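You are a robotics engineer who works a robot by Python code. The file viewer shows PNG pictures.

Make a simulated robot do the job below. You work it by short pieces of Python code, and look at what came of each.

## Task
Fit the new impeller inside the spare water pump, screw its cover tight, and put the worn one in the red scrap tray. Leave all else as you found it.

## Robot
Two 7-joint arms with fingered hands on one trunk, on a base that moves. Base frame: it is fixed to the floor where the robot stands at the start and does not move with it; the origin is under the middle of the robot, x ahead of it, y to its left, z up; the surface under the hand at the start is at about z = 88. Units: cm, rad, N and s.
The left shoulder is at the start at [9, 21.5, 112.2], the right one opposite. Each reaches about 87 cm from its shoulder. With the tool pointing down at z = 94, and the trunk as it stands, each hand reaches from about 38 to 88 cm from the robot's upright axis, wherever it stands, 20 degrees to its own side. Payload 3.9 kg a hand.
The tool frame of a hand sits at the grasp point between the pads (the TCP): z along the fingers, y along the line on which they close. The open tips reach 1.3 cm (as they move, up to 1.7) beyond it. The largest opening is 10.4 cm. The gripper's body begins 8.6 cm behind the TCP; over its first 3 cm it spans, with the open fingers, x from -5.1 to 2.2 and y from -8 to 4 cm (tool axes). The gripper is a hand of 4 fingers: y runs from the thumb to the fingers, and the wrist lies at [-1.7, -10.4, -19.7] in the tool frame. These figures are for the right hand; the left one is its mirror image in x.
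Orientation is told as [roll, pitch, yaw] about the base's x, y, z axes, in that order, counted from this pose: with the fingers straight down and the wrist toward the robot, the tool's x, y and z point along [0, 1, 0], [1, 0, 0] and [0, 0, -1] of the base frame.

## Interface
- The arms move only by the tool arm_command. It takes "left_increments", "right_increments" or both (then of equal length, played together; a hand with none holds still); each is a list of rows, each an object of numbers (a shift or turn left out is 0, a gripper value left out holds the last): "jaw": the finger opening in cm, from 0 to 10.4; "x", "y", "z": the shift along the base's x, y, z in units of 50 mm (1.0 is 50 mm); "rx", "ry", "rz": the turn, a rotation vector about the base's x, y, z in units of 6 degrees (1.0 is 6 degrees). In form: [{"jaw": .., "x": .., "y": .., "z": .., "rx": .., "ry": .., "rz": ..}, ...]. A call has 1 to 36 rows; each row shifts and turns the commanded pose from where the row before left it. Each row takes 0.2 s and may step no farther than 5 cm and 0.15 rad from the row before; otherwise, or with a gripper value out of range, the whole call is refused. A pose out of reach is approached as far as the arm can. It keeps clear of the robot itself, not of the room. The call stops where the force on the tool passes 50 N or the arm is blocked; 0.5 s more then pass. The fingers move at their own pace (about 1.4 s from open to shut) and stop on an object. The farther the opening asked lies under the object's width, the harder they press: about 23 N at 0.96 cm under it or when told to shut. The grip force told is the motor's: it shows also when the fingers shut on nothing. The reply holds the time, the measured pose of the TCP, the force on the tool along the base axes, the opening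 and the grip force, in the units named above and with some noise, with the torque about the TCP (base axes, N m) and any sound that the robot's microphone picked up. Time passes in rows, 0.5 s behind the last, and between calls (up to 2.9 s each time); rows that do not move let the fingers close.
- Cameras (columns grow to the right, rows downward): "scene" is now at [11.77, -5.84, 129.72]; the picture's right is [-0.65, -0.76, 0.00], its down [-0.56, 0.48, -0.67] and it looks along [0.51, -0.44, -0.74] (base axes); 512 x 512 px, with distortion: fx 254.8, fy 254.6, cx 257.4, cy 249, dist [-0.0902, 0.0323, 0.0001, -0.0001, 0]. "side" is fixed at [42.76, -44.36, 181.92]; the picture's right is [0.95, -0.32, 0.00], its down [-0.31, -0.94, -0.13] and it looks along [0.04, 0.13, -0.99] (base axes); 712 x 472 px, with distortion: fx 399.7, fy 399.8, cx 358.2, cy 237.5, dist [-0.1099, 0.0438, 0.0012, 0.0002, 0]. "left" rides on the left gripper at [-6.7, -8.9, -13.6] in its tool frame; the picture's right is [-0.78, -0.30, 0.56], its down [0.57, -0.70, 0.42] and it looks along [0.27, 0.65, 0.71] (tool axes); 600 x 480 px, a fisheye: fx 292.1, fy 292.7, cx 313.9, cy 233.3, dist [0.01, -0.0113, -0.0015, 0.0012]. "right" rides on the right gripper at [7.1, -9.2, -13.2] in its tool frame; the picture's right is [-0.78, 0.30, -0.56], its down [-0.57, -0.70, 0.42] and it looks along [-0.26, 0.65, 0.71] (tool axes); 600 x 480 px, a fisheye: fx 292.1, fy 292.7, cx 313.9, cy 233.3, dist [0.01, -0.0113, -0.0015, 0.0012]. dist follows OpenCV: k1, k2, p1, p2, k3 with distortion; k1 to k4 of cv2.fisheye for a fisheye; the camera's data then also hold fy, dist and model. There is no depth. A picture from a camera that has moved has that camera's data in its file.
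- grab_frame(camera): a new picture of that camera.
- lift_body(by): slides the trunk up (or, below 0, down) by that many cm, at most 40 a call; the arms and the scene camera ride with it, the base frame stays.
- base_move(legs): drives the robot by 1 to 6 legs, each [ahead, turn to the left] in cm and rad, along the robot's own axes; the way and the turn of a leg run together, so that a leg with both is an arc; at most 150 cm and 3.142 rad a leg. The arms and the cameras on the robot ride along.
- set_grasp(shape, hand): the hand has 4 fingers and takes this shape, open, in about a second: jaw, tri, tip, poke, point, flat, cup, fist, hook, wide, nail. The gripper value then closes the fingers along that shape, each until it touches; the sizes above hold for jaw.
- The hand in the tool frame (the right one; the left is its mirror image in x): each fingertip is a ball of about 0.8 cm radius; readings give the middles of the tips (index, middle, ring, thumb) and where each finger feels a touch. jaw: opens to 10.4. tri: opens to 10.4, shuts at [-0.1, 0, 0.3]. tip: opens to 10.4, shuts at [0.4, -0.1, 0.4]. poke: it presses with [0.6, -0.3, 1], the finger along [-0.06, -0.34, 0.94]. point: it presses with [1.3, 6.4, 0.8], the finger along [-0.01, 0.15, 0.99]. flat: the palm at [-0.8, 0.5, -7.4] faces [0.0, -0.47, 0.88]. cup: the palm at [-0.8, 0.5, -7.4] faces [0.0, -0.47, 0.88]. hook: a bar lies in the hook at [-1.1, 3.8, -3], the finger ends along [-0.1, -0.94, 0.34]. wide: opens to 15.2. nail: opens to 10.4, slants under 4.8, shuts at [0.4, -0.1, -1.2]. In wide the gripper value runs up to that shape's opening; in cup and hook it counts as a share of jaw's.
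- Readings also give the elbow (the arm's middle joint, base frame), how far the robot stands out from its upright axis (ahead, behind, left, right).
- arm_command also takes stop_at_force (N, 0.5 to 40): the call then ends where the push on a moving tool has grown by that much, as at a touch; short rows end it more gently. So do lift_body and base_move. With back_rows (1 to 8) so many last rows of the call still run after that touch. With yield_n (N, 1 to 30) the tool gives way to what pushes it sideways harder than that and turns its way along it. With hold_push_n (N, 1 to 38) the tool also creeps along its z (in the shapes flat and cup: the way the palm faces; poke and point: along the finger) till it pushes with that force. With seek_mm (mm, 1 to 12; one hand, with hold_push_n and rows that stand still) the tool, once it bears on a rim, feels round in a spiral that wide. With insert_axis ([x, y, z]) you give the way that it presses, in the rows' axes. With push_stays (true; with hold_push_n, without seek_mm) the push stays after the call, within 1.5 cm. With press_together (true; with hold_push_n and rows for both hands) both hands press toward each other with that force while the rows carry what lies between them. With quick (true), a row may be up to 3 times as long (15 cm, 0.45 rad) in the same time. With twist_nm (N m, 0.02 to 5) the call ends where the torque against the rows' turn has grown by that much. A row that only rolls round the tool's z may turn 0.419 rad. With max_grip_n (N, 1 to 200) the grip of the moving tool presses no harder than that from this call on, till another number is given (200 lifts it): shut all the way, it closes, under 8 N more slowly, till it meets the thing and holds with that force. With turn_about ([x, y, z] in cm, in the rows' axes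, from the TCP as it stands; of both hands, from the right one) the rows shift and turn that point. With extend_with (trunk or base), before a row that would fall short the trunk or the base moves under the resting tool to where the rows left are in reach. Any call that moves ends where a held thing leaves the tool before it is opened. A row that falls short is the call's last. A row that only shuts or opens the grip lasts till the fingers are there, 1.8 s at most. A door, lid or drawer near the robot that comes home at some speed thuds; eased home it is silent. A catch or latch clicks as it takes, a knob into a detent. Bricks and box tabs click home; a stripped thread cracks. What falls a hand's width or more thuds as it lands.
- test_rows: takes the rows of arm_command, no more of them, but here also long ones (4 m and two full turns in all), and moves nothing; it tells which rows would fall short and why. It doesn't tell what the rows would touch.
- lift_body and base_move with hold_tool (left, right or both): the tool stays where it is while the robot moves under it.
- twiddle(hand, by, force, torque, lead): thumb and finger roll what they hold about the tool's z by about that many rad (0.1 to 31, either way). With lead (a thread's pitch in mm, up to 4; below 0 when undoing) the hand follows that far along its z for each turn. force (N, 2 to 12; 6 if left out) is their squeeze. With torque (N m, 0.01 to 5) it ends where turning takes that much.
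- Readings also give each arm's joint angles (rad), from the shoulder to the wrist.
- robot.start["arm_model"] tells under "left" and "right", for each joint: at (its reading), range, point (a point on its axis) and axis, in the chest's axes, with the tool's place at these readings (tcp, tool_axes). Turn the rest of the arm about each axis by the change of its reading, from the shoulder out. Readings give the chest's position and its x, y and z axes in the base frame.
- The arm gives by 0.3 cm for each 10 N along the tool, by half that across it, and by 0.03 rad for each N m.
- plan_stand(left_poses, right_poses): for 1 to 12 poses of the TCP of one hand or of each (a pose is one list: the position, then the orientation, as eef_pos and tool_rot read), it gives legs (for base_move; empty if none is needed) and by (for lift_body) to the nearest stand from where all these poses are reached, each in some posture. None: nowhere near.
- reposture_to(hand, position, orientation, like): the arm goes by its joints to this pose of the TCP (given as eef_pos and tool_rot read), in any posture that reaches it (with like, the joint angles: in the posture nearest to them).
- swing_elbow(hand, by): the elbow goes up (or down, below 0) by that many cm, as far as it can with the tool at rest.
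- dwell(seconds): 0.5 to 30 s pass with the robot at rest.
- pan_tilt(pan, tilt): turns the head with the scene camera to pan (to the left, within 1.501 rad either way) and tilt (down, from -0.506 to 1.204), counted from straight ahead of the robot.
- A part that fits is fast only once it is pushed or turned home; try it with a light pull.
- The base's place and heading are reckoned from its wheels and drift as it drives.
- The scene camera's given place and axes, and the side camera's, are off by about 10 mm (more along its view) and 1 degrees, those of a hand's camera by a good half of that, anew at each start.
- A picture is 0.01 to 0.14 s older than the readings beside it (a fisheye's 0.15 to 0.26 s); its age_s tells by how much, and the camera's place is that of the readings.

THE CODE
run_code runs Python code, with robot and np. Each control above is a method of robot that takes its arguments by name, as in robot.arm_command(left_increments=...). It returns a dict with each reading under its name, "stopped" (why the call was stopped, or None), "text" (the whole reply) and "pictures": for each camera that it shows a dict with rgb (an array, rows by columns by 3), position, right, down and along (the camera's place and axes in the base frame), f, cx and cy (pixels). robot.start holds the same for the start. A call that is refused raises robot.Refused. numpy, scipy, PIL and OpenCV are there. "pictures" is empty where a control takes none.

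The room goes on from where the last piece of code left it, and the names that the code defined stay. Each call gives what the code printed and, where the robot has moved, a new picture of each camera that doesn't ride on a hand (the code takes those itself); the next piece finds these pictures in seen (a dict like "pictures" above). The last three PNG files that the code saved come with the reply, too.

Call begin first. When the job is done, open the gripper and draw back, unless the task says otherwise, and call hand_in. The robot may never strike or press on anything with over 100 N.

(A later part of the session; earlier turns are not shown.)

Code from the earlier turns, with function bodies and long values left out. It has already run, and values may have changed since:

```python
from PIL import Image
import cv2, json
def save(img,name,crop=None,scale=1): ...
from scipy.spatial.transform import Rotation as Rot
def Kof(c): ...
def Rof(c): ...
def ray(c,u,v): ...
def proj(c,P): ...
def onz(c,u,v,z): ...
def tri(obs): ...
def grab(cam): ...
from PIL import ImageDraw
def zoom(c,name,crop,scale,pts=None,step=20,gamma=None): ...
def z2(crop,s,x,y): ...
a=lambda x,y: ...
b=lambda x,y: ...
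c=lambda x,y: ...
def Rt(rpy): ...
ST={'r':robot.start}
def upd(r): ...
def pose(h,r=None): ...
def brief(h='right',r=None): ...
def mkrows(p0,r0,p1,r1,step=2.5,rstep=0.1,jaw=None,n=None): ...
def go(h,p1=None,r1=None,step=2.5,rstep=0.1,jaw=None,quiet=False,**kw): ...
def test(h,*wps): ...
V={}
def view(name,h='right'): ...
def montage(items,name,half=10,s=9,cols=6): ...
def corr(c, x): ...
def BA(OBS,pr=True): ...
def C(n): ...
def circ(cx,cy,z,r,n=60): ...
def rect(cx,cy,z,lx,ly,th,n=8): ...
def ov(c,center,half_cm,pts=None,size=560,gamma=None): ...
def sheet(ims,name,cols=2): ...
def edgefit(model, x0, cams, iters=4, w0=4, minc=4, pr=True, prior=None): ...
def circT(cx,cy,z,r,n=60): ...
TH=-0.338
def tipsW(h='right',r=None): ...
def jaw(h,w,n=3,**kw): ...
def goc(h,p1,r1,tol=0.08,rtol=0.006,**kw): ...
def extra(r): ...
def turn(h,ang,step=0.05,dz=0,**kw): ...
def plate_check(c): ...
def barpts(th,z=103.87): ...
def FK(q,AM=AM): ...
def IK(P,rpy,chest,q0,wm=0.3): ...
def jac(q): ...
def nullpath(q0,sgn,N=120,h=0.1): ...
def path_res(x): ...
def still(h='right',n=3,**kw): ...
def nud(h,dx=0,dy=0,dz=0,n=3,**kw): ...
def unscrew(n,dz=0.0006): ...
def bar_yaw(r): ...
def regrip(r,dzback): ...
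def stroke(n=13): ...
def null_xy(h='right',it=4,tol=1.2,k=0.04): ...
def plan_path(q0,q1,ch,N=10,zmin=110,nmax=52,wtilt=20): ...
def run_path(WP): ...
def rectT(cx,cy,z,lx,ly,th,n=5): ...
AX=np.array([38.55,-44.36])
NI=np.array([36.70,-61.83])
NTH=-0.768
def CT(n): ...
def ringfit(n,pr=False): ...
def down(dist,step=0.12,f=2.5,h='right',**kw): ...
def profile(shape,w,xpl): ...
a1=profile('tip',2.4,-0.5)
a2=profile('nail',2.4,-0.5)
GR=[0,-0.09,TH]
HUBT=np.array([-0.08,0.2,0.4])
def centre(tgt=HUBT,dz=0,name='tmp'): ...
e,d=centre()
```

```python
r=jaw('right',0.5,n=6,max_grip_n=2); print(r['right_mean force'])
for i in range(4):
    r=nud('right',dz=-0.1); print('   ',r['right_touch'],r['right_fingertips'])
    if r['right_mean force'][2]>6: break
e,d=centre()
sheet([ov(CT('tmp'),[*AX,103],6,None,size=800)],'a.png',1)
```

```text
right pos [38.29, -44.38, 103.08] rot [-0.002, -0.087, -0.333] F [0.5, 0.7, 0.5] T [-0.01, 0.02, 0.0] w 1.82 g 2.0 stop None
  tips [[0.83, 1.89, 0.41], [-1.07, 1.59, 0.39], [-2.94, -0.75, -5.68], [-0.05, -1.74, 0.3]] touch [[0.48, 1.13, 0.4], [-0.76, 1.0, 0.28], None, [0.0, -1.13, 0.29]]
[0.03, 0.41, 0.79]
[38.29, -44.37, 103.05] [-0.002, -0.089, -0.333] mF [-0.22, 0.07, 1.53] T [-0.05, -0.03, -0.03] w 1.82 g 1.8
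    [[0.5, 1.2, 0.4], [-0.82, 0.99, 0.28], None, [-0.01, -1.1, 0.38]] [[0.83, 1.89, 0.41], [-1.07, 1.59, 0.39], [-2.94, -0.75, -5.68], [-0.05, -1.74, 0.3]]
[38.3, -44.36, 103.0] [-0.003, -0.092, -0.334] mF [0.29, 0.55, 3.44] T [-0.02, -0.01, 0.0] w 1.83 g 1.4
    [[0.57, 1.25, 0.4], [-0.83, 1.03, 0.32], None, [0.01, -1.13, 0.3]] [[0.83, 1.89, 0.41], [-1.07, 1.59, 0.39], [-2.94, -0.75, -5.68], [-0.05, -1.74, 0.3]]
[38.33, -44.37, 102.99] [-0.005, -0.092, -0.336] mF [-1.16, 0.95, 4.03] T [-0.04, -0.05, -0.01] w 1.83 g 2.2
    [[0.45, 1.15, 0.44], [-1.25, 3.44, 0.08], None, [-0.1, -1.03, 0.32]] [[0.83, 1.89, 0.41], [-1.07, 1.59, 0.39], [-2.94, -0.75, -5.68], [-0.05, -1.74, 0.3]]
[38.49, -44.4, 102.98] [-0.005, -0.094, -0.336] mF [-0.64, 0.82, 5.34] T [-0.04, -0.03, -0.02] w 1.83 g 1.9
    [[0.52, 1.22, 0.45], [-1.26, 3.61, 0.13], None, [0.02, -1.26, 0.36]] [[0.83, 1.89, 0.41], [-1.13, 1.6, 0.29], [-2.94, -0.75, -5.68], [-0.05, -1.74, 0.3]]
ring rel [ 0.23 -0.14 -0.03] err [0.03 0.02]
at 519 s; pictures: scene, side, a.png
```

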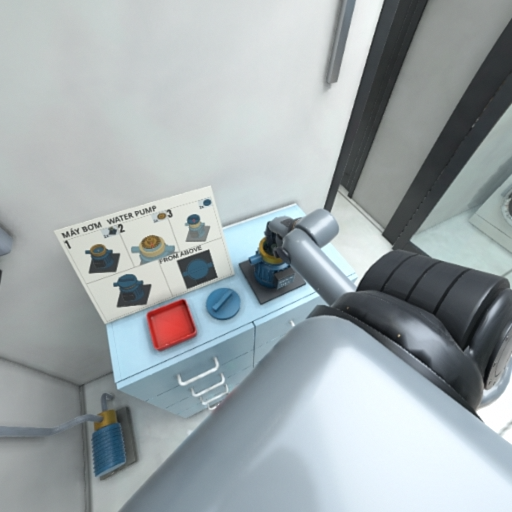

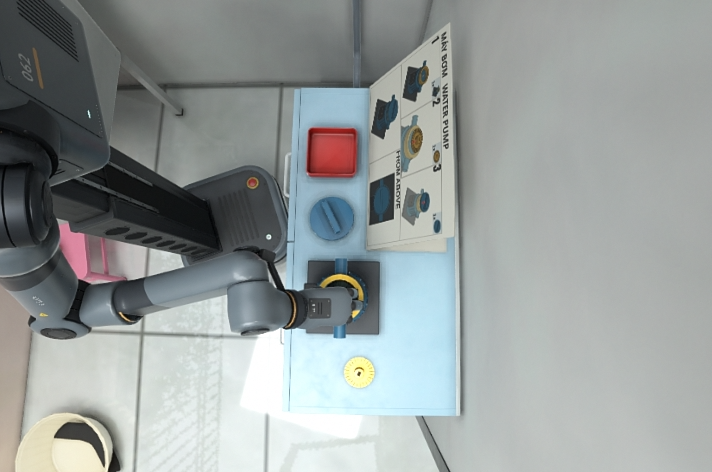

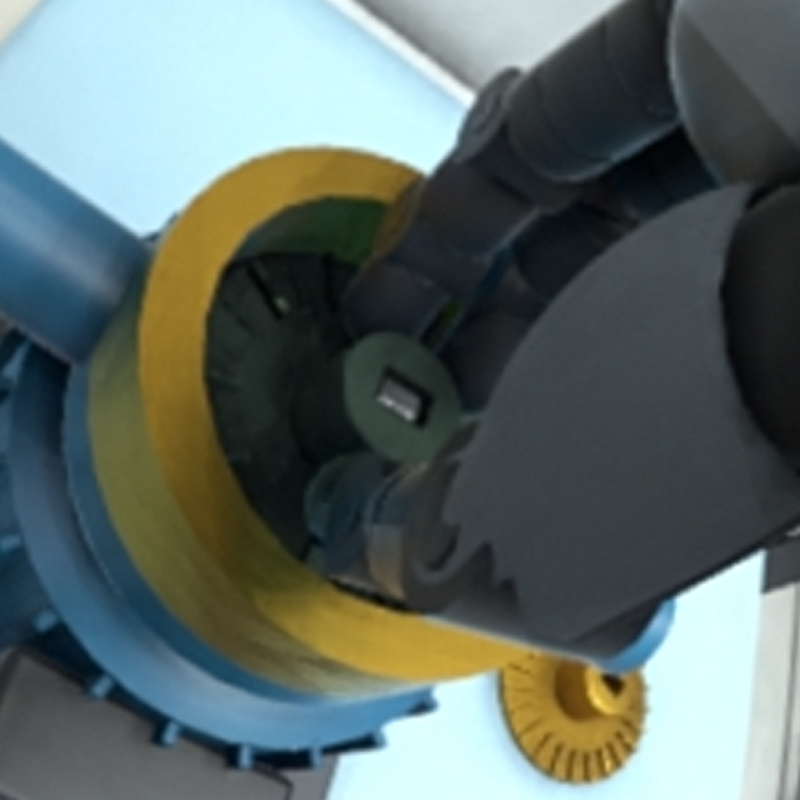

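```python
r=jaw('right',0,n=6,max_grip_n=10); print(r['right_mean force'])
for i in range(7):
    r=nud('right',dz=0.15); print('   ',r['right_touch'])
    if r['right_mean force'][2]<-7: break
e,d=centre()
sheet([ov(CT('tmp'),[*AX,103],6,None,size=800)],'a.png',1)
```

```text
right pos [38.27, -44.35, 102.88] rot [-0.005, -0.092, -0.334] F [-0.5, 1.3, 4.0] T [-0.06, -0.04, 0.0] w 1.88 g 9.9 stop None
  tips [[0.84, 1.68, 0.49], [-1.07, 1.39, 0.29], [-2.95, -0.49, -6.51], [-0.01, -1.66, 0.26]] touch [[0.5, 1.18, 0.33], [-0.83, 0.96, 0.31], None, [0.03, -1.08, 0.3]]
[-1.55, 1.07, 4.67]
[38.28, -44.36, 102.9] [-0.004, -0.088, -0.332] mF [-1.3, 0.96, 2.92] T [-0.08, 0.02, 0.0] w 1.83 g 9.6
    [[0.54, 1.1, 0.27], [-0.73, 1.0, 0.34], None, [0.06, -1.13, 0.31]]
[38.38, -44.31, 103.02] [-0.003, -0.086, -0.334] mF [-1.28, 1.36, 1.44] T [0.0, 0.01, 0.05] w 1.71 g 9.7
    [[0.45, 1.21, 0.43], [-0.82, 0.97, 0.29], None, [0.03, -1.16, 0.34]]
[38.48, -44.37, 103.0] [-0.003, -0.086, -0.334] mF [-1.67, 1.8, 0.38] T [-0.02, -0.01, 0.02] w 1.8 g 9.8
    [[0.48, 1.22, 0.28], [-0.74, 0.95, 0.3], None, [-0.02, -1.09, 0.33]]
[38.34, -44.31, 103.19] [-0.003, -0.086, -0.334] mF [-1.35, 0.95, -0.19] T [0.04, 0.02, 0.02] w 1.76 g 10.2
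    [[0.45, 1.11, 0.29], [-0.82, 0.94, 0.38], None, [0.0, -1.12, 0.27]]
[38.39, -44.5, 103.45] [-0.003, -0.086, -0.334] mF [-1.77, 1.36, 0.02] T [0.02, 0.05, 0.01] w 1.75 g 9.8
    [[0.53, 1.19, 0.25], [-0.75, 1.0, 0.42], None, [0.05, -1.12, 0.34]]
[38.35, -44.45, 103.6] [-0.003, -0.086, -0.334] mF [-0.95, 0.57, 0.21] T [-0.03, -0.01, 0.03] w 1.75 g 9.9
    [[0.48, 1.26, 0.27], [-0.76, 0.95, 0.36], None, [0.0, -1.12, 0.3]]
[38.42, -44.46, 103.63] [-0.003, -0.086, -0.334] mF [-0.9, 0.74, 0.3] T [0.03, -0.01, 0.04] w 1.73 g 9.8
    [[0.46, 1.3, 0.36], [-0.79, 1.11, 0.43], None, [-0.02, -1.13, 0.32]]
ring rel [ 0.22 -0.11 -0.7 ] err [0.03 0.05]
at 531 s; pictures: scene, side, a.png
```

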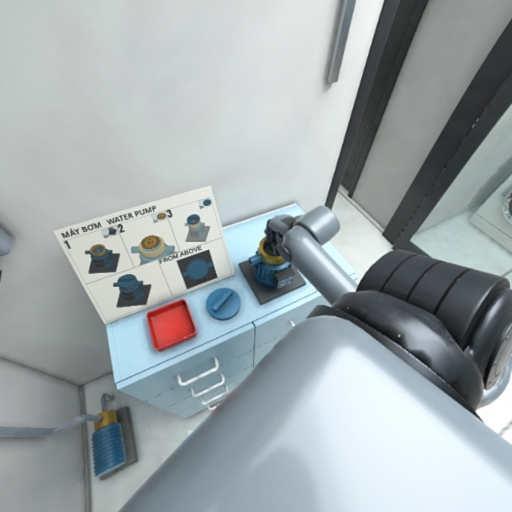

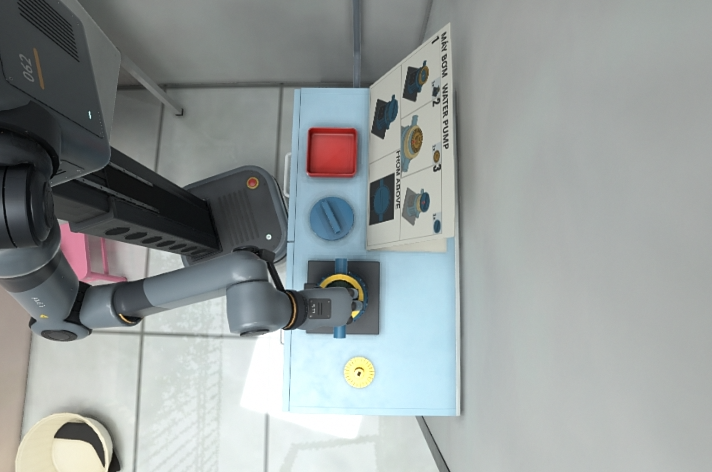

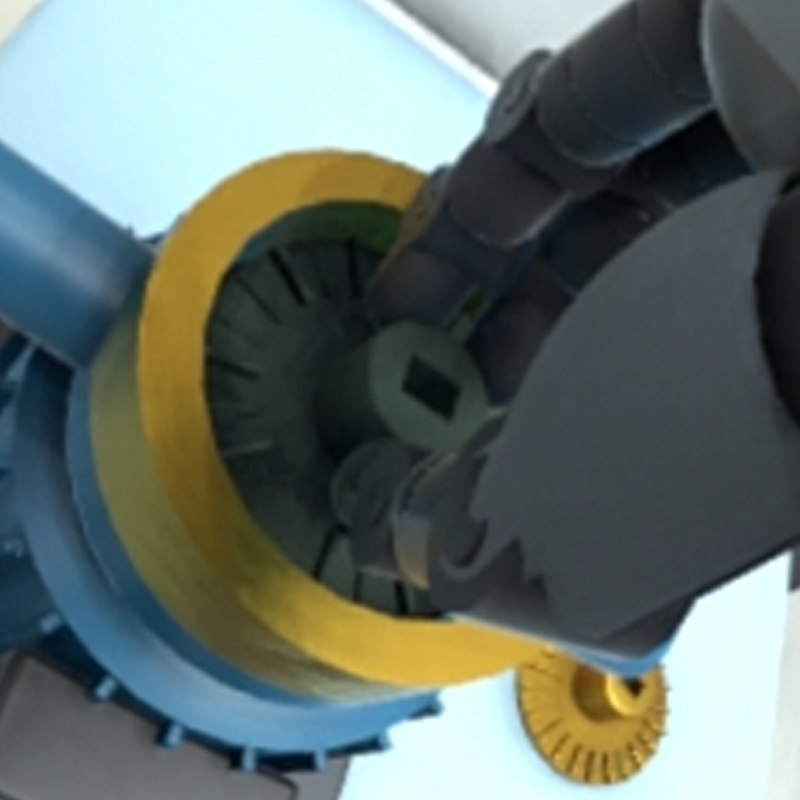

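```python
for i in range(7):
    r=nud('right',dz=0.3,n=2); 
    if r['right_mean force'][2]<-5: break
print(r['right_touch'])
r=down(-3,step=0.5,f=4)
view('q1'); r=ST['r']; print(r['right_mean force'])
sheet([ov(CT('q1'),[*AX,106],8,None,size=800)],'a.png',1)
```

```text
[38.39, -44.48, 104.06] [-0.003, -0.086, -0.334] mF [-1.75, 0.94, -1.74] T [-0.01, 0.0, -0.01] w 1.79 g 9.6
[38.33, -44.38, 104.18] [-0.003, -0.086, -0.334] mF [-1.04, 0.75, -2.28] T [0.0, -0.01, 0.0] w 1.79 g 10.0
[38.29, -44.38, 104.57] [-0.003, -0.086, -0.334] mF [-0.58, 0.73, -1.37] T [-0.02, 0.04, 0.05] w 1.66 g 6.7
[38.35, -44.54, 104.85] [-0.003, -0.086, -0.334] mF [-0.58, 0.23, -1.61] T [-0.01, 0.03, 0.03] w 1.61 g 7.6
[38.5, -44.46, 105.23] [-0.003, -0.086, -0.334] mF [-0.09, -0.27, -1.66] T [0.01, -0.01, 0.0] w 1.61 g 7.1
[38.44, -44.39, 105.61] [-0.003, -0.086, -0.334] mF [-0.11, -0.06, -1.39] T [0.01, -0.06, -0.01] w 1.6 g 10.0
[38.34, -44.3, 105.85] [-0.003, -0.086, -0.334] mF [0.21, -0.22, -1.43] T [0.01, -0.01, -0.01] w 1.63 g 9.7
[[0.51, 1.32, 0.37], [-0.9, 1.06, 0.37], None, [-0.11, -1.01, 0.19]]
right pos [38.42, -44.47, 108.75] rot [-0.003, -0.086, -0.334] F [-0.2, -0.3, -1.9] T [-0.02, 0.0, -0.01] w 1.64 g 10.2 stop None
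  touch [[0.61, 1.33, 0.42], [-0.91, 1.14, 0.4], None, [-0.01, -0.99, 0.25]]
[0.29, -0.13, -1.58]
at 543 s; pictures: scene, side, a.png
```

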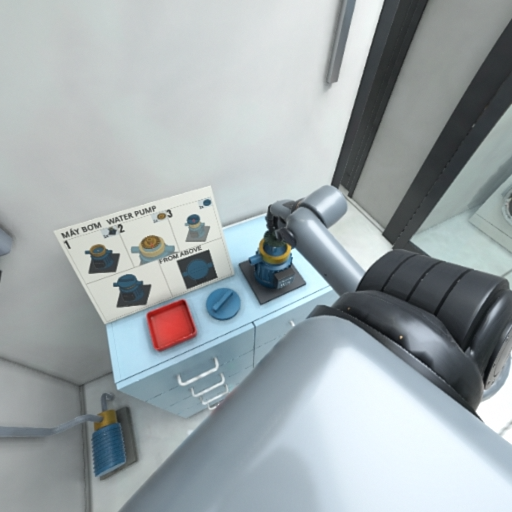

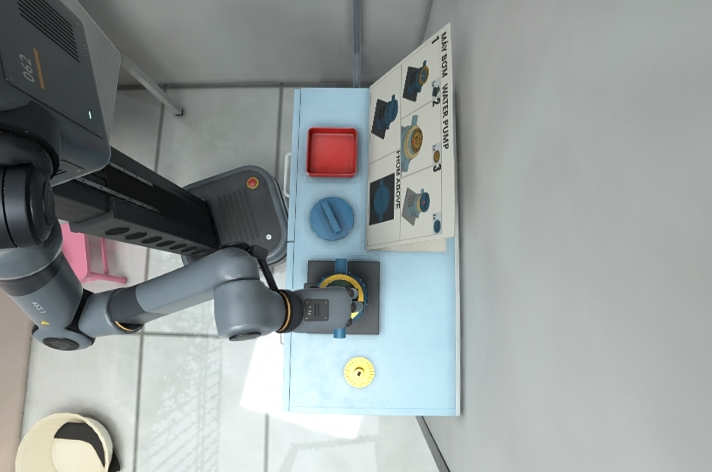

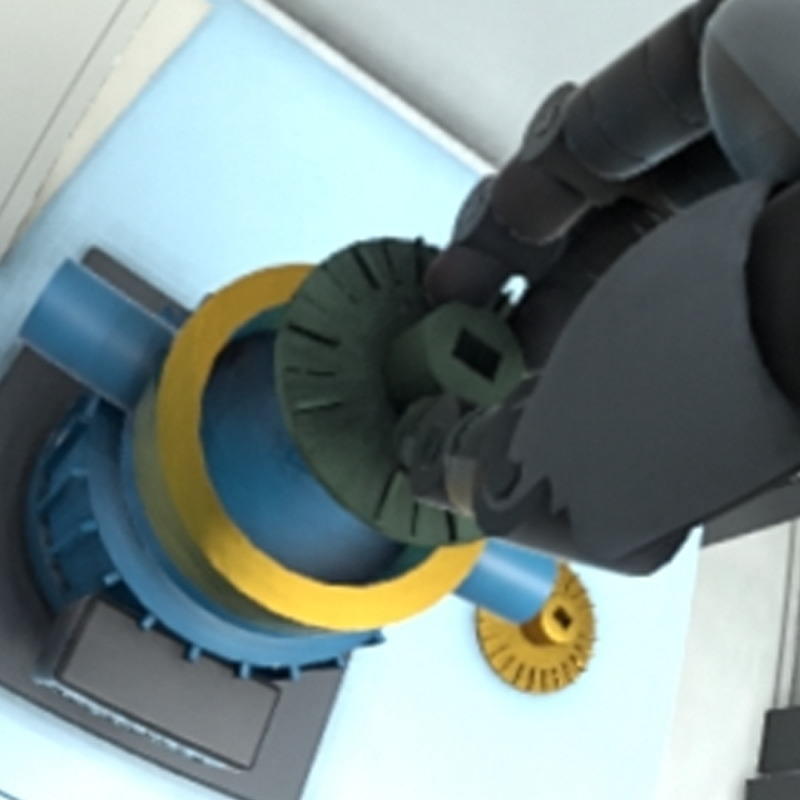

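```python
f15=lambda n,x,y:(C(n),(x+.5)/1.5-.5,(y+.5)/1.5-.5)
tc=[tri([f15('t11',*a_),f15('t9',*b_),f15('p1',*c_),f15('v3',*d_)]) for a_,b_,c_,d_ in [((167,92),(103,130),(20,171),(335,165)),((345,88),(205,120),(117,151),(407,200)),((427,214),(223,190),(129,229),(388,254)),((210,262),(110,210),(22,260),(300,212))]]
for t in tc: print(t)
TR=np.mean([t[0] for t in tc],0); print(TR)
test('right',([42,-32,107],GR),([44.5,-22,99],GR),([TR[0],TR[1],97],GR),([TR[0],TR[1],90.5],GR))
```

```text
(array([43.68, -3.27, 90.73]), [0.09, 0.2, 0.26, 0.51])
(array([53.99, -7.38, 90.88]), [0.19, 0.2, 0.27, 0.37])
(array([ 50.25, -17.49,  90.83]), [0.27, 0.06, 0.37, 0.21])
(array([ 39.85, -13.53,  90.46]), [0.03, 0.17, 0.28, 0.41])
[ 46.94 -10.42  90.73]
every row is in reach
right fingertips at the last pose, as now bent (base frame): [[48.8, -10.2, 90.4], [48.1, -11.9, 90.4], [44.9, -12.8, 97.0], [45.5, -9.8, 90.3]]
at 545 s; pictures: scene, side
```

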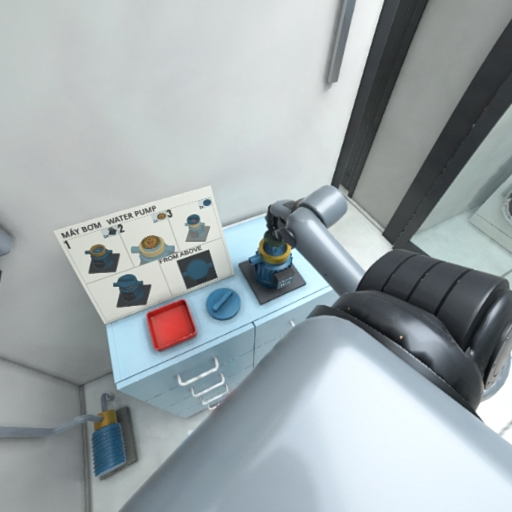

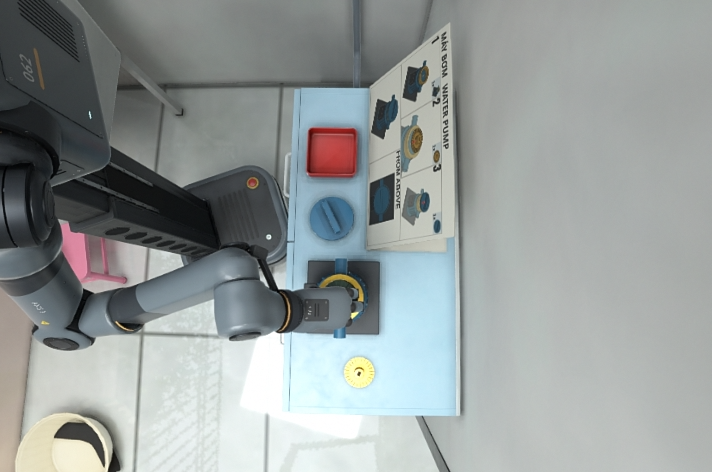

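```python
for P_ in ([42.5,-33,107],[43.5,-26,100],[45,-20,96.5],[TR[0]-0.2,TR[1],96]):
    r=go('right',P_,GR,step=1.0); print('   ',r['right_joint angles'],r.get('right_touch')); extra(r)
    if r['stopped'] or not r.get('right_touch'): break
c_=view('q2'); save(c_['rgb'],'r.png',None,1.5)
```

```text
right pos [42.54, -33.08, 107.15] rot [0.005, -0.097, -0.343] F [0.8, 0.1, -1.9] T [0.01, -0.02, 0.01] w 1.61 g 10.1 stop None
    [-0.408, 0.279, -0.093, 2.372, -0.093, -1.272, 0.506] [[0.55, 1.36, 0.42], [-0.87, 1.08, 0.41], None, [0.0, -1.0, 0.23]]
right pos [43.54, -25.93, 99.99] rot [-0.001, -0.094, -0.343] F [-0.4, 1.1, -1.1] T [0.01, -0.03, -0.02] w 1.61 g 10.1 stop None
    [-0.405, 0.241, -0.337, 2.169, -0.36, -1.131, 0.717] [[0.63, 1.3, 0.48], [-0.93, 1.11, 0.41], None, [0.0, -1.04, 0.3]]
right pos [44.77, -19.99, 96.59] rot [-0.002, -0.088, -0.337] F [0.8, 0.3, -1.4] T [0.0, 0.02, -0.03] w 1.61 g 10.1 stop None
    [-0.328, 0.208, -0.478, 2.007, -0.497, -1.112, 0.876] [[0.59, 1.36, 0.39], [-0.94, 1.04, 0.38], None, [-0.09, -1.07, 0.32]]
right pos [46.8, -10.36, 95.92] rot [-0.002, -0.088, -0.337] F [-0.5, 0.3, -1.4] T [0.0, -0.03, 0.0] w 1.71 g 10.5 stop None
    [-0.106, 0.218, -0.731, 1.84, -0.564, -1.274, 1.148] [[0.61, 1.32, 0.45], [-0.89, 1.11, 0.36], None, [0.03, -0.94, 0.28]]
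at 558 s; pictures: scene, side, r.png
```

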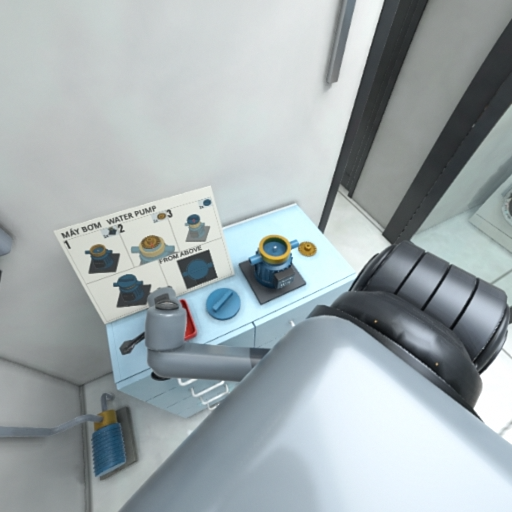

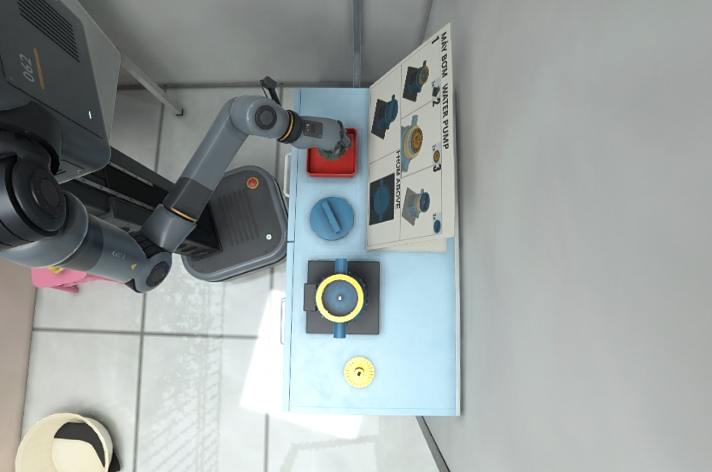

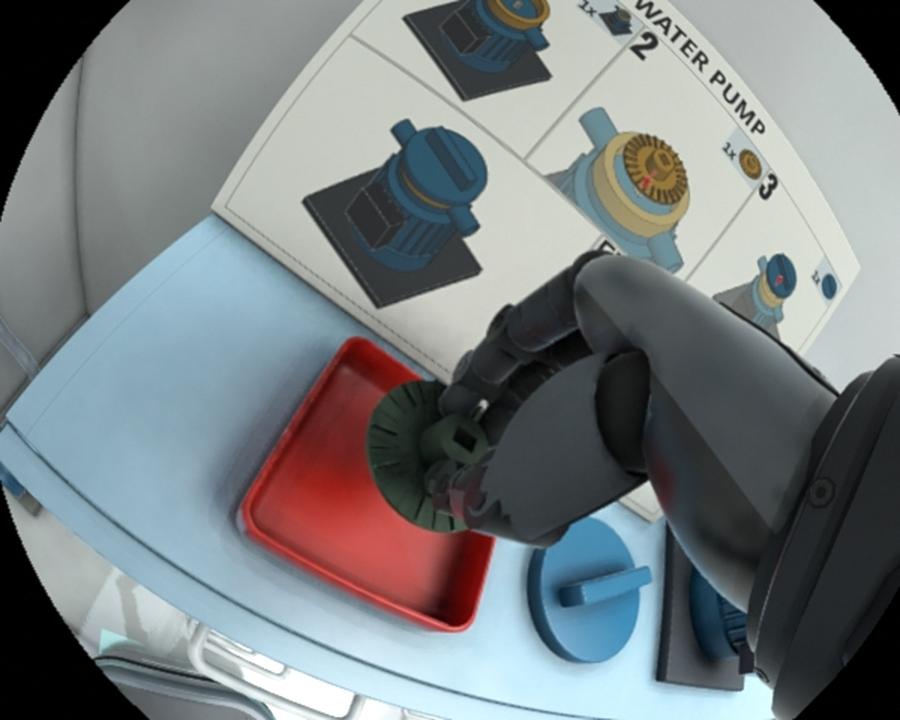

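```python
r=down(4.0,step=0.5,f=3)
if not r['stopped']: r=down(2.2,step=0.1,f=2)
r=still(n=4); print(r['right_mean force'])
if r['right_eef_pos'][2]<91:
    jaw('right',3.2,n=5)
    go('right',[TR[0]-0.2,TR[1],97],GR,step=1.0)
c_=view('q3'); save(c_['rgb'],'r.png',None,1.5)
```

```text
right pos [46.87, -10.54, 91.98] rot [0.0, -0.088, -0.337] F [-0.7, -0.8, -1.4] T [-0.01, -0.01, -0.01] w 1.75 g 9.8 stop None
  touch [[0.58, 1.33, 0.39], [-0.82, 1.09, 0.42], None, [0.03, -1.03, 0.28]]
right pos [47.0, -10.41, 90.46] rot [0.0, -0.086, -0.337] F [0.6, -0.1, -0.8] T [-0.02, -0.01, -0.03] w 1.74 g 9.6 stop stopped in row 17 (right hand): the force on the tool changed by as much as was asked; the commanded pose now lies on the row's line, as far along as the tool got
  touch [[0.61, 1.29, 0.27], [-0.93, 1.16, 0.38], None, [0.02, -0.97, 0.36]]
   >> stopped in row 17 (right hand): the force on the tool changed by as much as was asked; the commanded pose now lies on the row's line, as far along as the tool got
[0.28, 0.02, -0.77]
right pos [46.9, -10.4, 90.54] rot [0.0, -0.086, -0.337] F [0.1, -0.6, 3.2] T [0.0, 0.05, 0.0] w 3.21 g 0.2 stop None
  tips [[0.86, 2.46, 0.41], [-1.09, 2.37, 0.37], [-3.0, -0.71, -5.39], [0.07, -2.59, 0.31]] touch [None, None, None, [0.23, -2.74, 0.99]]
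right pos [46.74, -10.4, 96.82] rot [0.0, -0.088, -0.337] F [-0.7, -0.1, -0.1] T [-0.01, 0.01, 0.01] w 3.06 g 0.1 stop None
at 572 s; pictures: scene, side, r.png
```

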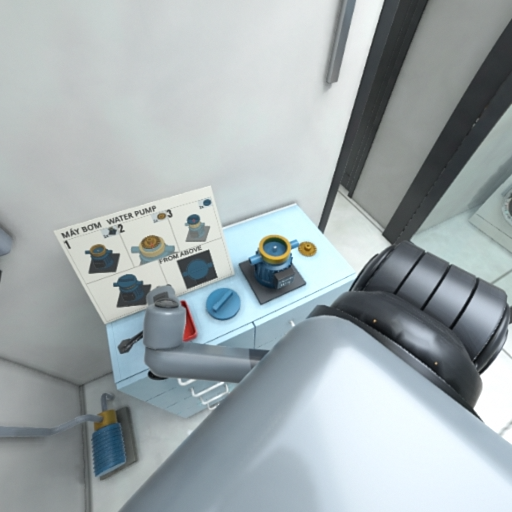

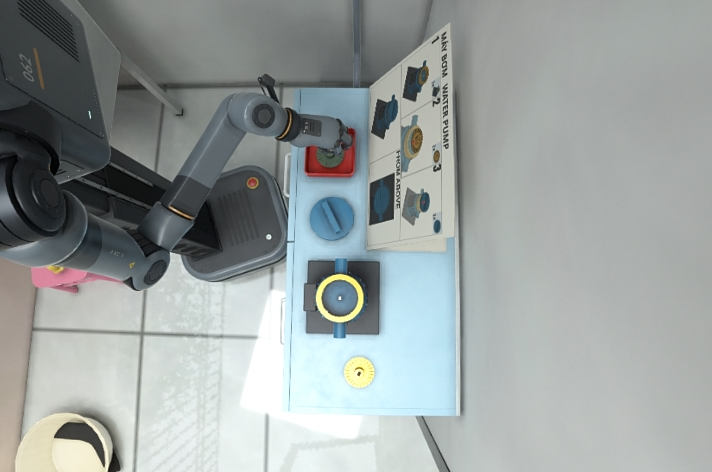

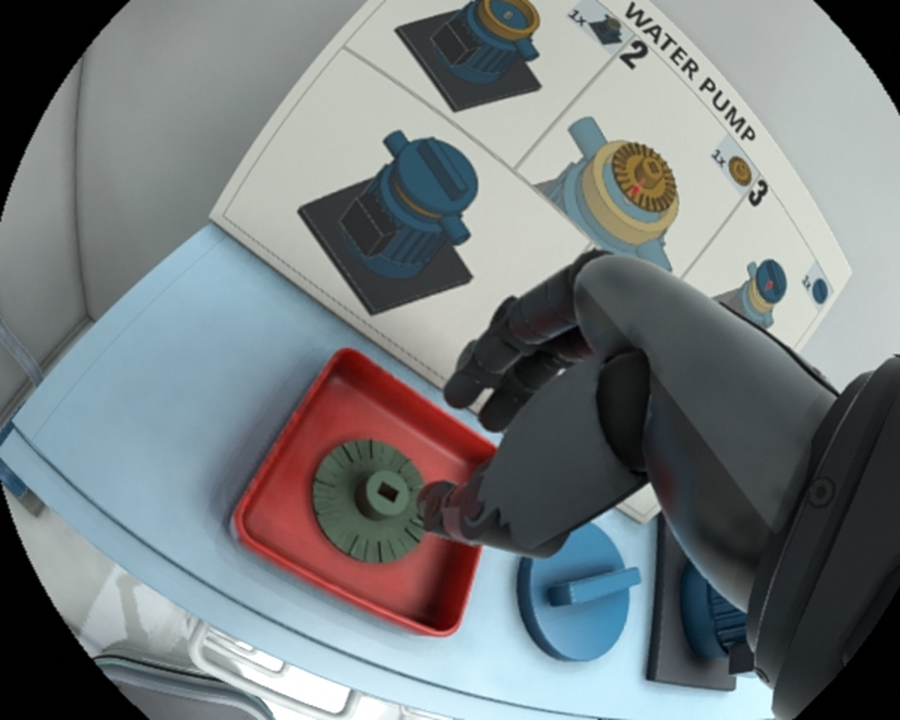

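```python
for P_ in ([44,-22,100],[43,-30,108],[40,-44,109]):
    r=go('right',P_,[0,0,TH],step=2.0,quiet=True)
print(r['right_joint angles'])
jaw('right',6,n=4)
view('e1')
go('right',[46.5,-47.5,109],[0,0,0.2],step=2.0); view('e2')
go('right',[40,-44,109],[0,0,0.8],step=2.0); view('e3'); print(ST['r']['right_joint angles'])
cams=[C(n) for n in ['e1','e2','e3']]
xi=edgefit(lambda x,i:circT(*x),[*AX,102.93,3.7],cams,w0=4,iters=5)
xs=edgefit(lambda x,i:rectT(*x),[*xi[:2],102.74,0.45,0.75,TH],cams,w0=2,iters=4)
pts=np.vstack([circ(*xi),rect(*xs,n=1)])
sheet([ov(c,[*AX,102],5,pts) for c in cams],'a.png',2)
```

```text
[-0.473, 0.586, 0.244, 2.334, 0.41, -1.283, 0.463]
right pos [40.04, -43.86, 108.95] rot [-0.001, -0.004, -0.34] F [0.3, -0.1, 0.6] T [-0.03, 0.01, 0.02] w 6.2 g 0.0 stop None
  tips [[0.95, 3.7, 0.32], [-1.16, 3.79, 0.35], [-3.0, -0.71, -5.39], [0.05, -3.83, 0.3]] touch None
right pos [46.6, -47.7, 109.03] rot [0.002, 0.003, 0.201] F [0.5, -0.2, -0.2] T [-0.01, 0.01, -0.01] w 6.2 g 0.0 stop None
right pos [39.89, -44.01, 109.05] rot [-0.01, -0.001, 0.803] F [0.2, 0.1, -0.2] T [-0.02, -0.01, 0.01] w 6.2 g 0.0 stop None
[-0.403, 0.883, 0.438, 2.063, 1.454, -1.346, -0.777]
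fit [38.526, -44.426, 103.004, 3.69] med 0.25 n 128
fit [38.523, -44.429, 102.8, 0.432, 0.71, -0.32] med 0.21 n 49
at 588 s; pictures: scene, side, a.png
```

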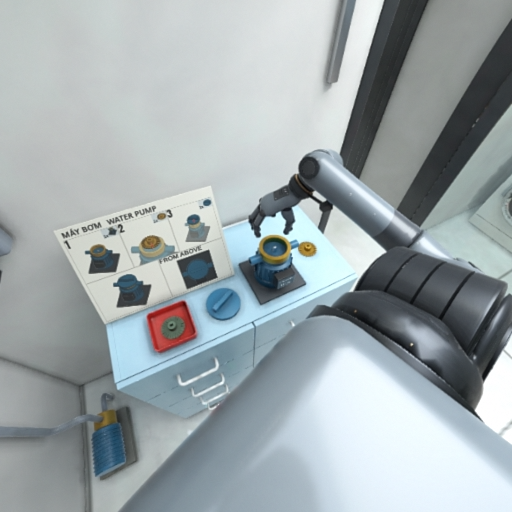

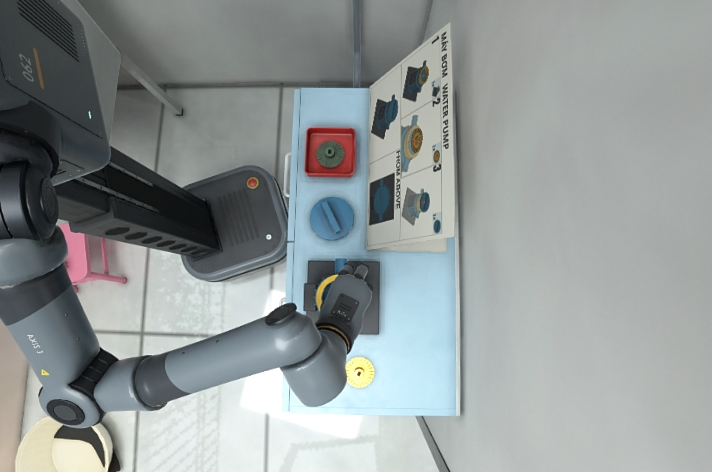

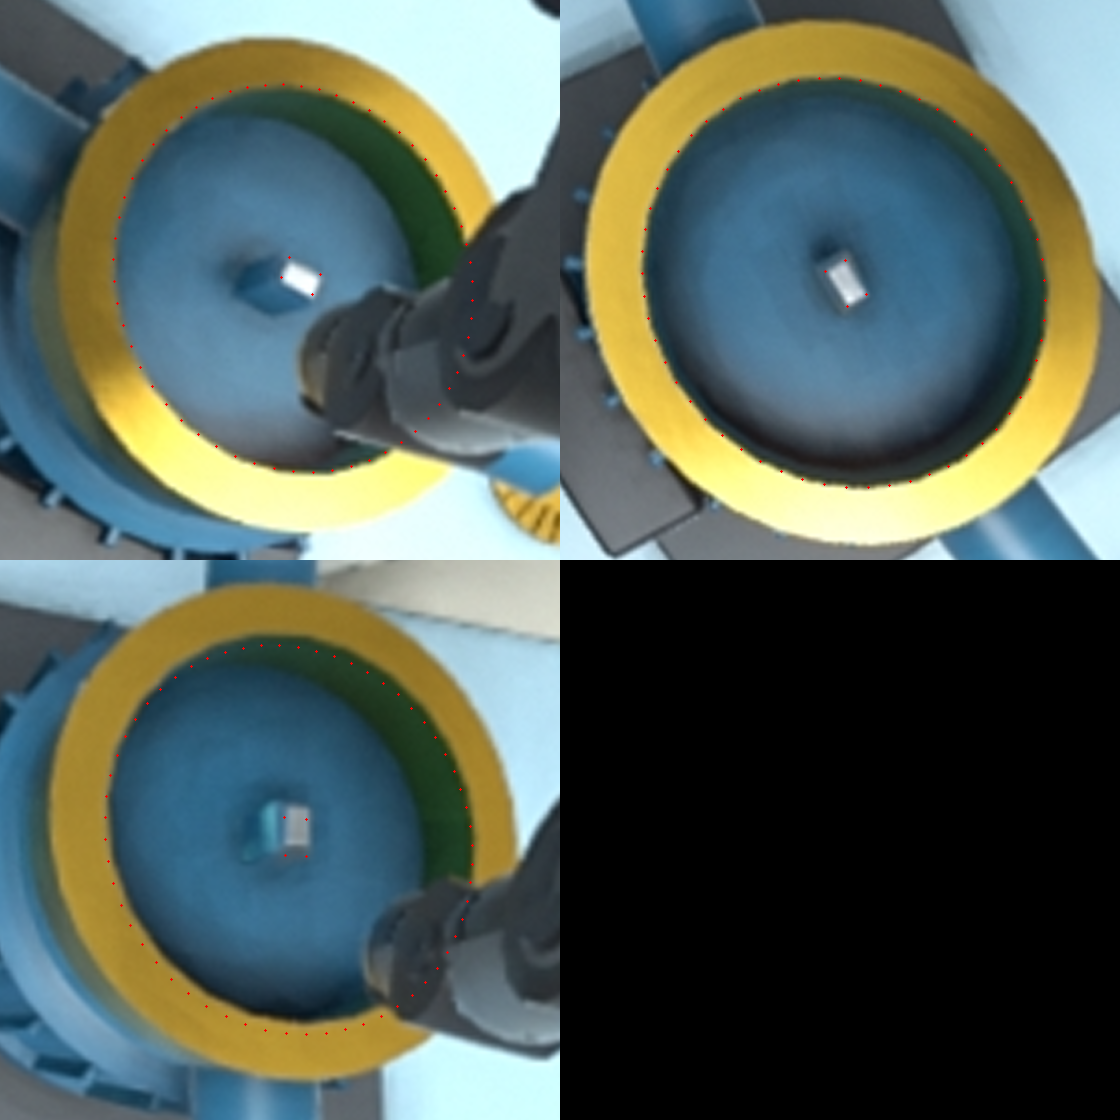

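```python
GY=0.2; GN=[0,-0.09,GY]
go('right',[38,-62,108],GN,step=2.0,quiet=True)
jaw('right',3.0,n=5)
go('right',[*(NI-(Rt(GN)@HUBT)[:2]),94],GN,step=1.5); print(ST['r']['right_joint angles'])
def imp_model(x):
    # x: hub-top centre (3), yaw, tilt x, tilt y
    R=Rot.from_rotvec([x[4],x[5],0]).as_matrix()@Rot.from_euler('z',x[3]).as_matrix()
    parts=[circT(0,0,-1.65,3.45,n=72),circT(0,0,0,1.18,n=36),rectT(0,0,0,0.72,1.0,0,n=6)]
    P=np.vstack([a for a,b in parts])@R.T+x[:3]; T=np.vstack([b for a,b in parts])@R.T
    return P,T
view('n1'); c=CT('n1')
xn=edgefit(lambda x,i:imp_model(np.r_[x,0,0]),[*NI,90.05,NTH],[c],w0=3,iters=5)
print('rel',xn[:3]-V['n1']['tcp'][0],'want',Rt(GN)@HUBT)
sheet([ov(c,[*NI,89],4.5,imp_model(np.r_[xn,0,0])[0],size=800)],'a.png',1)
```

```text
right pos [37.86, -61.9, 107.95] rot [0.003, -0.09, 0.204] F [0.3, 0.2, -0.1] T [0.01, 0.0, 0.02] w 2.83 g 0.0 stop None
  tips [[0.91, 2.28, 0.43], [-1.05, 2.33, 0.39], [-3.0, -0.71, -5.39], [0.03, -2.37, 0.3]] touch None
right pos [36.62, -61.93, 93.87] rot [0.003, -0.09, 0.204] F [-0.6, 0.4, -0.6] T [0.03, -0.03, -0.03] w 2.83 g 0.1 stop None
[-0.319, 0.695, 0.506, 1.429, 1.347, -1.021, -0.963]
fit [36.223, -61.778, 90.687, -0.523] med 0.4 n 111
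rel [-0.4   0.14 -3.19] want [ 0.25 -0.03 -0.38]
at 598 s; pictures: scene, side, a.png
```

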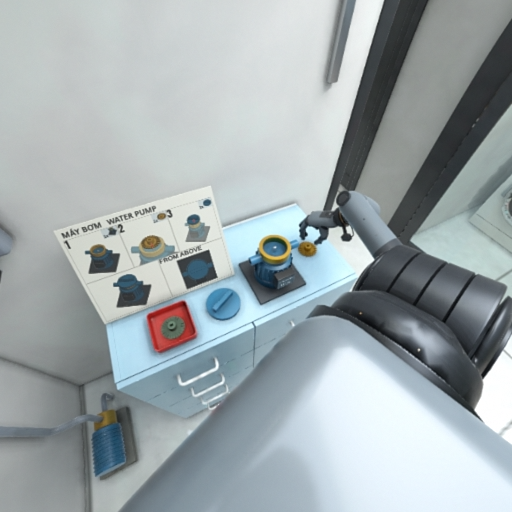

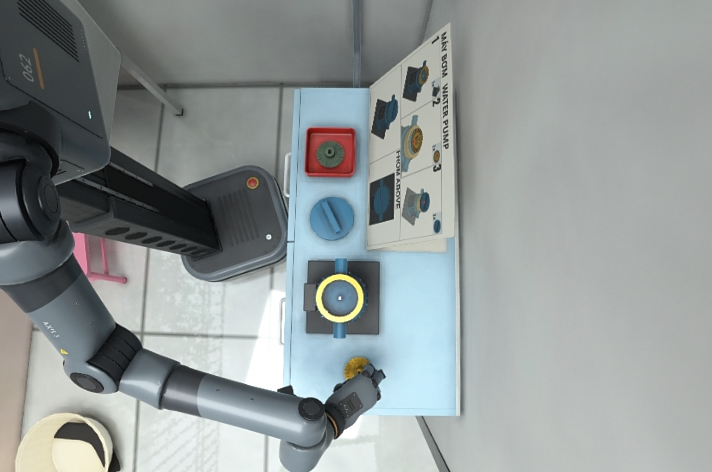

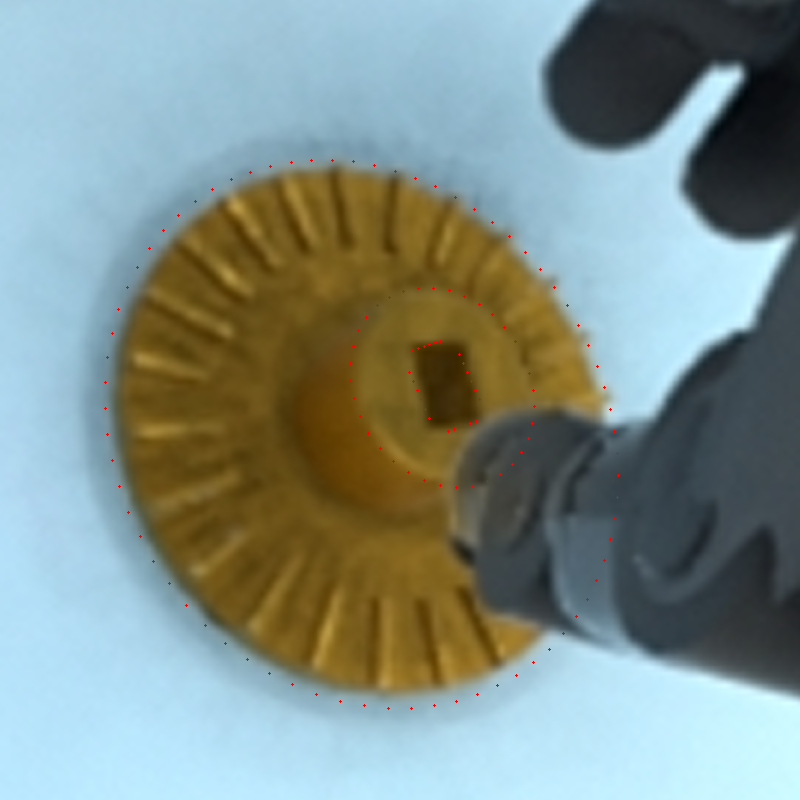

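```python
def with_img(c,img):
    d=dict(c); d['rgb']=np.repeat(img[...,None],3,2) if img.ndim==2 else img; return d
def yel(c):
    a=c['rgb'].astype(float); return with_img(c,150*(a[...,0]-a[...,2])/(a[...,0]+a[...,2]+20))
xd=edgefit(lambda x,i:circT(*x,3.45,n=90),[*NI,88.3],[yel(c)],w0=10,iters=7,minc=12)
xd2=edgefit(lambda x,i:circT(*x[:2],88.25,x[2],n=90),[*NI,3.45],[yel(c)],w0=10,iters=7,minc=12)
xr=edgefit(lambda x,i:rectT(x[0],x[1],90.05,x[2],x[3],x[4],n=7),[*xd2[:2],0.72,1.0,NTH],[c],w0=4,iters=6)
print(V['n1']['tcp'])
sheet([ov(c,[*NI,89],4.5,np.vstack([circ(*xd2[:2],88.25,xd2[2]),circ(*xr[:2],90.05,1.2,n=30),rect(*xr[:2],90.05,*xr[2:],n=2)]),size=800)],'a.png',1)
```

```text
fit [36.796, -61.978, 88.048] med 0.24 n 76
fit [36.681, -61.932, 3.412] med 0.25 n 76
fit [36.661, -61.94, 0.728, 1.046, -0.755] med 0.04 n 28
(array([ 36.62, -61.92,  93.88]), array([ 0.  , -0.09,  0.2 ]))
at 598 s; pictures: a.png
```

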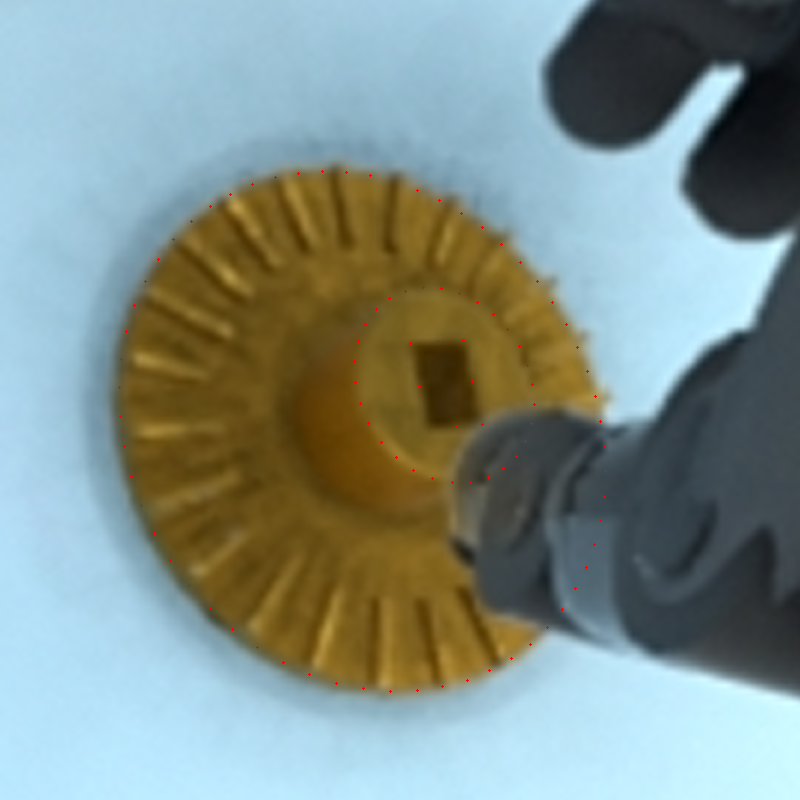

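```python
nud('right',dx=-0.19,dy=-0.07,dz=-1.8)
jaw('right',2.4,n=4)
def holefit(n,z0,x0,th0):
    c=CT(n)
    xr=edgefit(lambda x,i:rectT(x[0],x[1],z0,x[2],x[3],x[4],n=7),[*x0,0.73,1.05,th0],[c],w0=3.5,iters=6)
    return xr
view('n2'); c=CT('n2'); p_=V['n2']['tcp'][0]
xd=edgefit(lambda x,i:circT(*x,3.41,n=90),[*NI,88.25],[yel(c)],w0=8,iters=7,minc=12)
xr=holefit('n2',xd[2]+1.8,xd[:2],NTH)
print('rel',xd-p_+[0,0,1.8],xr[:2]-p_[:2])
sheet([ov(c,[*NI,89],4.5,np.vstack([circ(*xd,3.41),circ(*xr[:2],xd[2]+1.8,1.2,n=30),rect(*xr[:2],xd[2]+1.8,*xr[2:],n=2)]),size=800)],'a.png',1)
```

```text
[36.43, -61.91, 92.12] [0.003, -0.09, 0.204] mF [0.3, -0.24, -0.35] T [0.01, 0.02, 0.0] w 2.83 g 0.1
right pos [36.44, -61.93, 92.12] rot [0.003, -0.09, 0.204] F [0.0, 0.2, -0.6] T [0.0, 0.01, -0.02] w 2.34 g 0.1 stop None
  tips [[0.85, 1.97, 0.37], [-1.04, 2.01, 0.44], [-3.0, -0.71, -5.39], [-0.05, -2.02, 0.29]] touch None
fit [36.704, -61.89, 88.273] med 0.26 n 74
fit [36.675, -61.883, 0.718, 1.022, -0.784] med 0.05 n 28
rel [ 0.26  0.04 -2.05] [0.24 0.05]
at 603 s; pictures: scene, side, a.png
```

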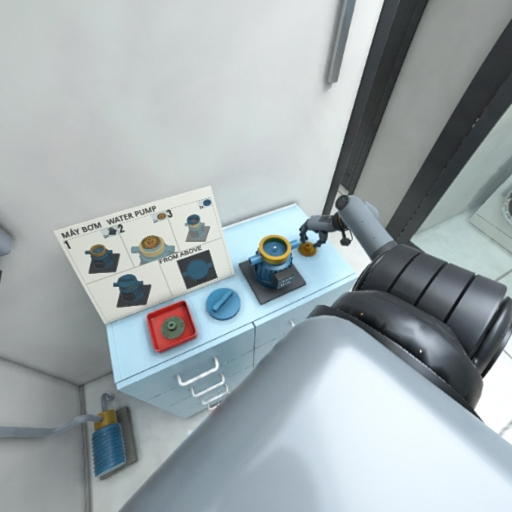

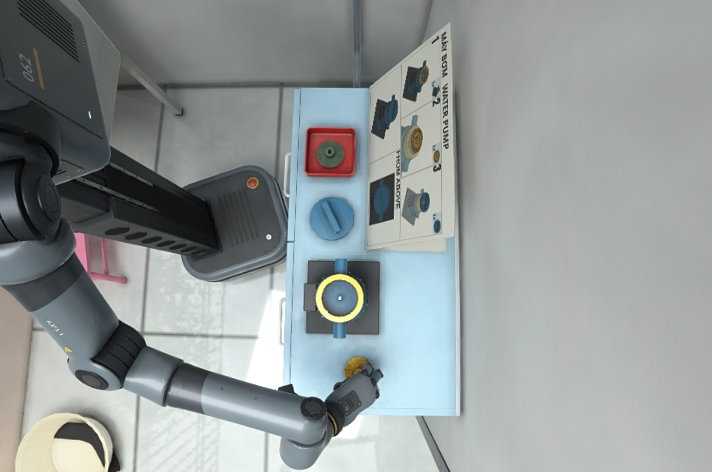

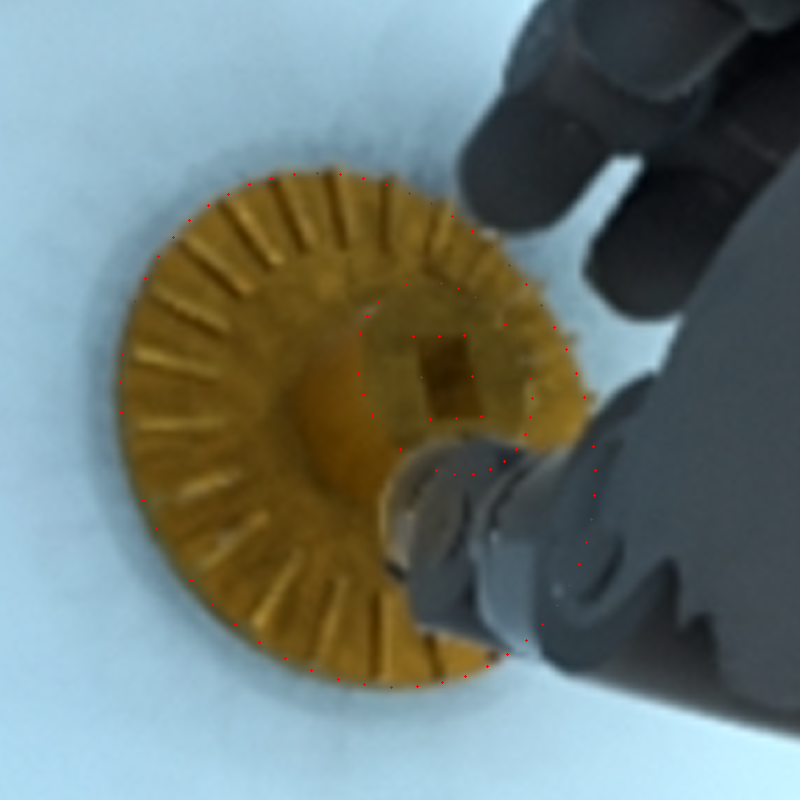

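```python
r=down(1.95,step=0.12,f=2.5)
view('n3'); c=CT('n3'); p_=V['n3']['tcp'][0]
xd=edgefit(lambda x,i:circT(*x,3.41,n=90),[*NI,88.25],[yel(c)],w0=8,iters=7,minc=12)
print('rel',xd-p_+[0,0,1.8])
r=jaw('right',0,n=6,max_grip_n=3); print(r['right_mean force'])
r=jaw('right',0,n=6,max_grip_n=10); print(r['right_mean force'])
view('n4'); c=CT('n4'); p_=V['n4']['tcp'][0]
xd=edgefit(lambda x,i:circT(*x,3.41,n=90),[*NI,88.25],[yel(c)],w0=8,iters=7,minc=12)
xr=holefit('n4',xd[2]+1.8,xd[:2],NTH)
print('rel',xd-p_+[0,0,1.8],xr[:2]-p_[:2])
sheet([ov(c,[*NI,89],4.5,np.vstack([circ(*xd,3.41),circ(*xr[:2],xd[2]+1.8,1.2,n=30),rect(*xr[:2],xd[2]+1.8,*xr[2:],n=2)]),size=800,gamma=0.7)],'a.png',1)
```

```text
right pos [36.46, -61.83, 90.38] rot [0.003, -0.09, 0.204] F [0.3, -1.0, 1.0] T [0.01, -0.01, 0.02] w 2.34 g 0.1 stop None
  touch None
fit [36.633, -61.84, 88.352] med 0.26 n 55
rel [ 0.19 -0.02 -0.2 ]
right pos [36.47, -61.83, 90.35] rot [0.003, -0.09, 0.204] F [1.1, 0.2, 1.0] T [0.04, 0.0, -0.01] w 1.49 g 3.2 stop None
  tips [[0.75, 1.65, 0.47], [-1.06, 1.54, 0.36], [-3.04, -0.77, -5.82], [0.0, -1.92, 0.31]] touch [[0.76, 1.06, 0.4], [-0.69, 0.98, 0.38], None, [0.2, -1.24, 0.43]]
[0.53, -0.3, 0.33]
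right pos [36.47, -61.84, 90.34] rot [0.003, -0.09, 0.204] F [0.8, 0.7, 0.2] T [0.0, 0.02, 0.03] w 1.36 g 7.2 stop None
  tips [[0.75, 1.65, 0.47], [-1.09, 1.34, 0.38], [-3.03, -0.55, -6.36], [0.01, -1.81, 0.32]] touch [[0.7, 1.16, 0.42], [-0.72, 0.99, 0.43], None, [0.22, -1.2, 0.39]]
[0.39, -0.2, 0.37]
fit [36.539, -61.849, 88.285] med 0.27 n 56
fit [36.482, -61.929, 0.73, 0.904, -0.752] med 0.18 n 27
rel [ 0.08 -0.01 -0.26] [ 0.02 -0.09]
at 615 s; pictures: scene, side, a.png
```

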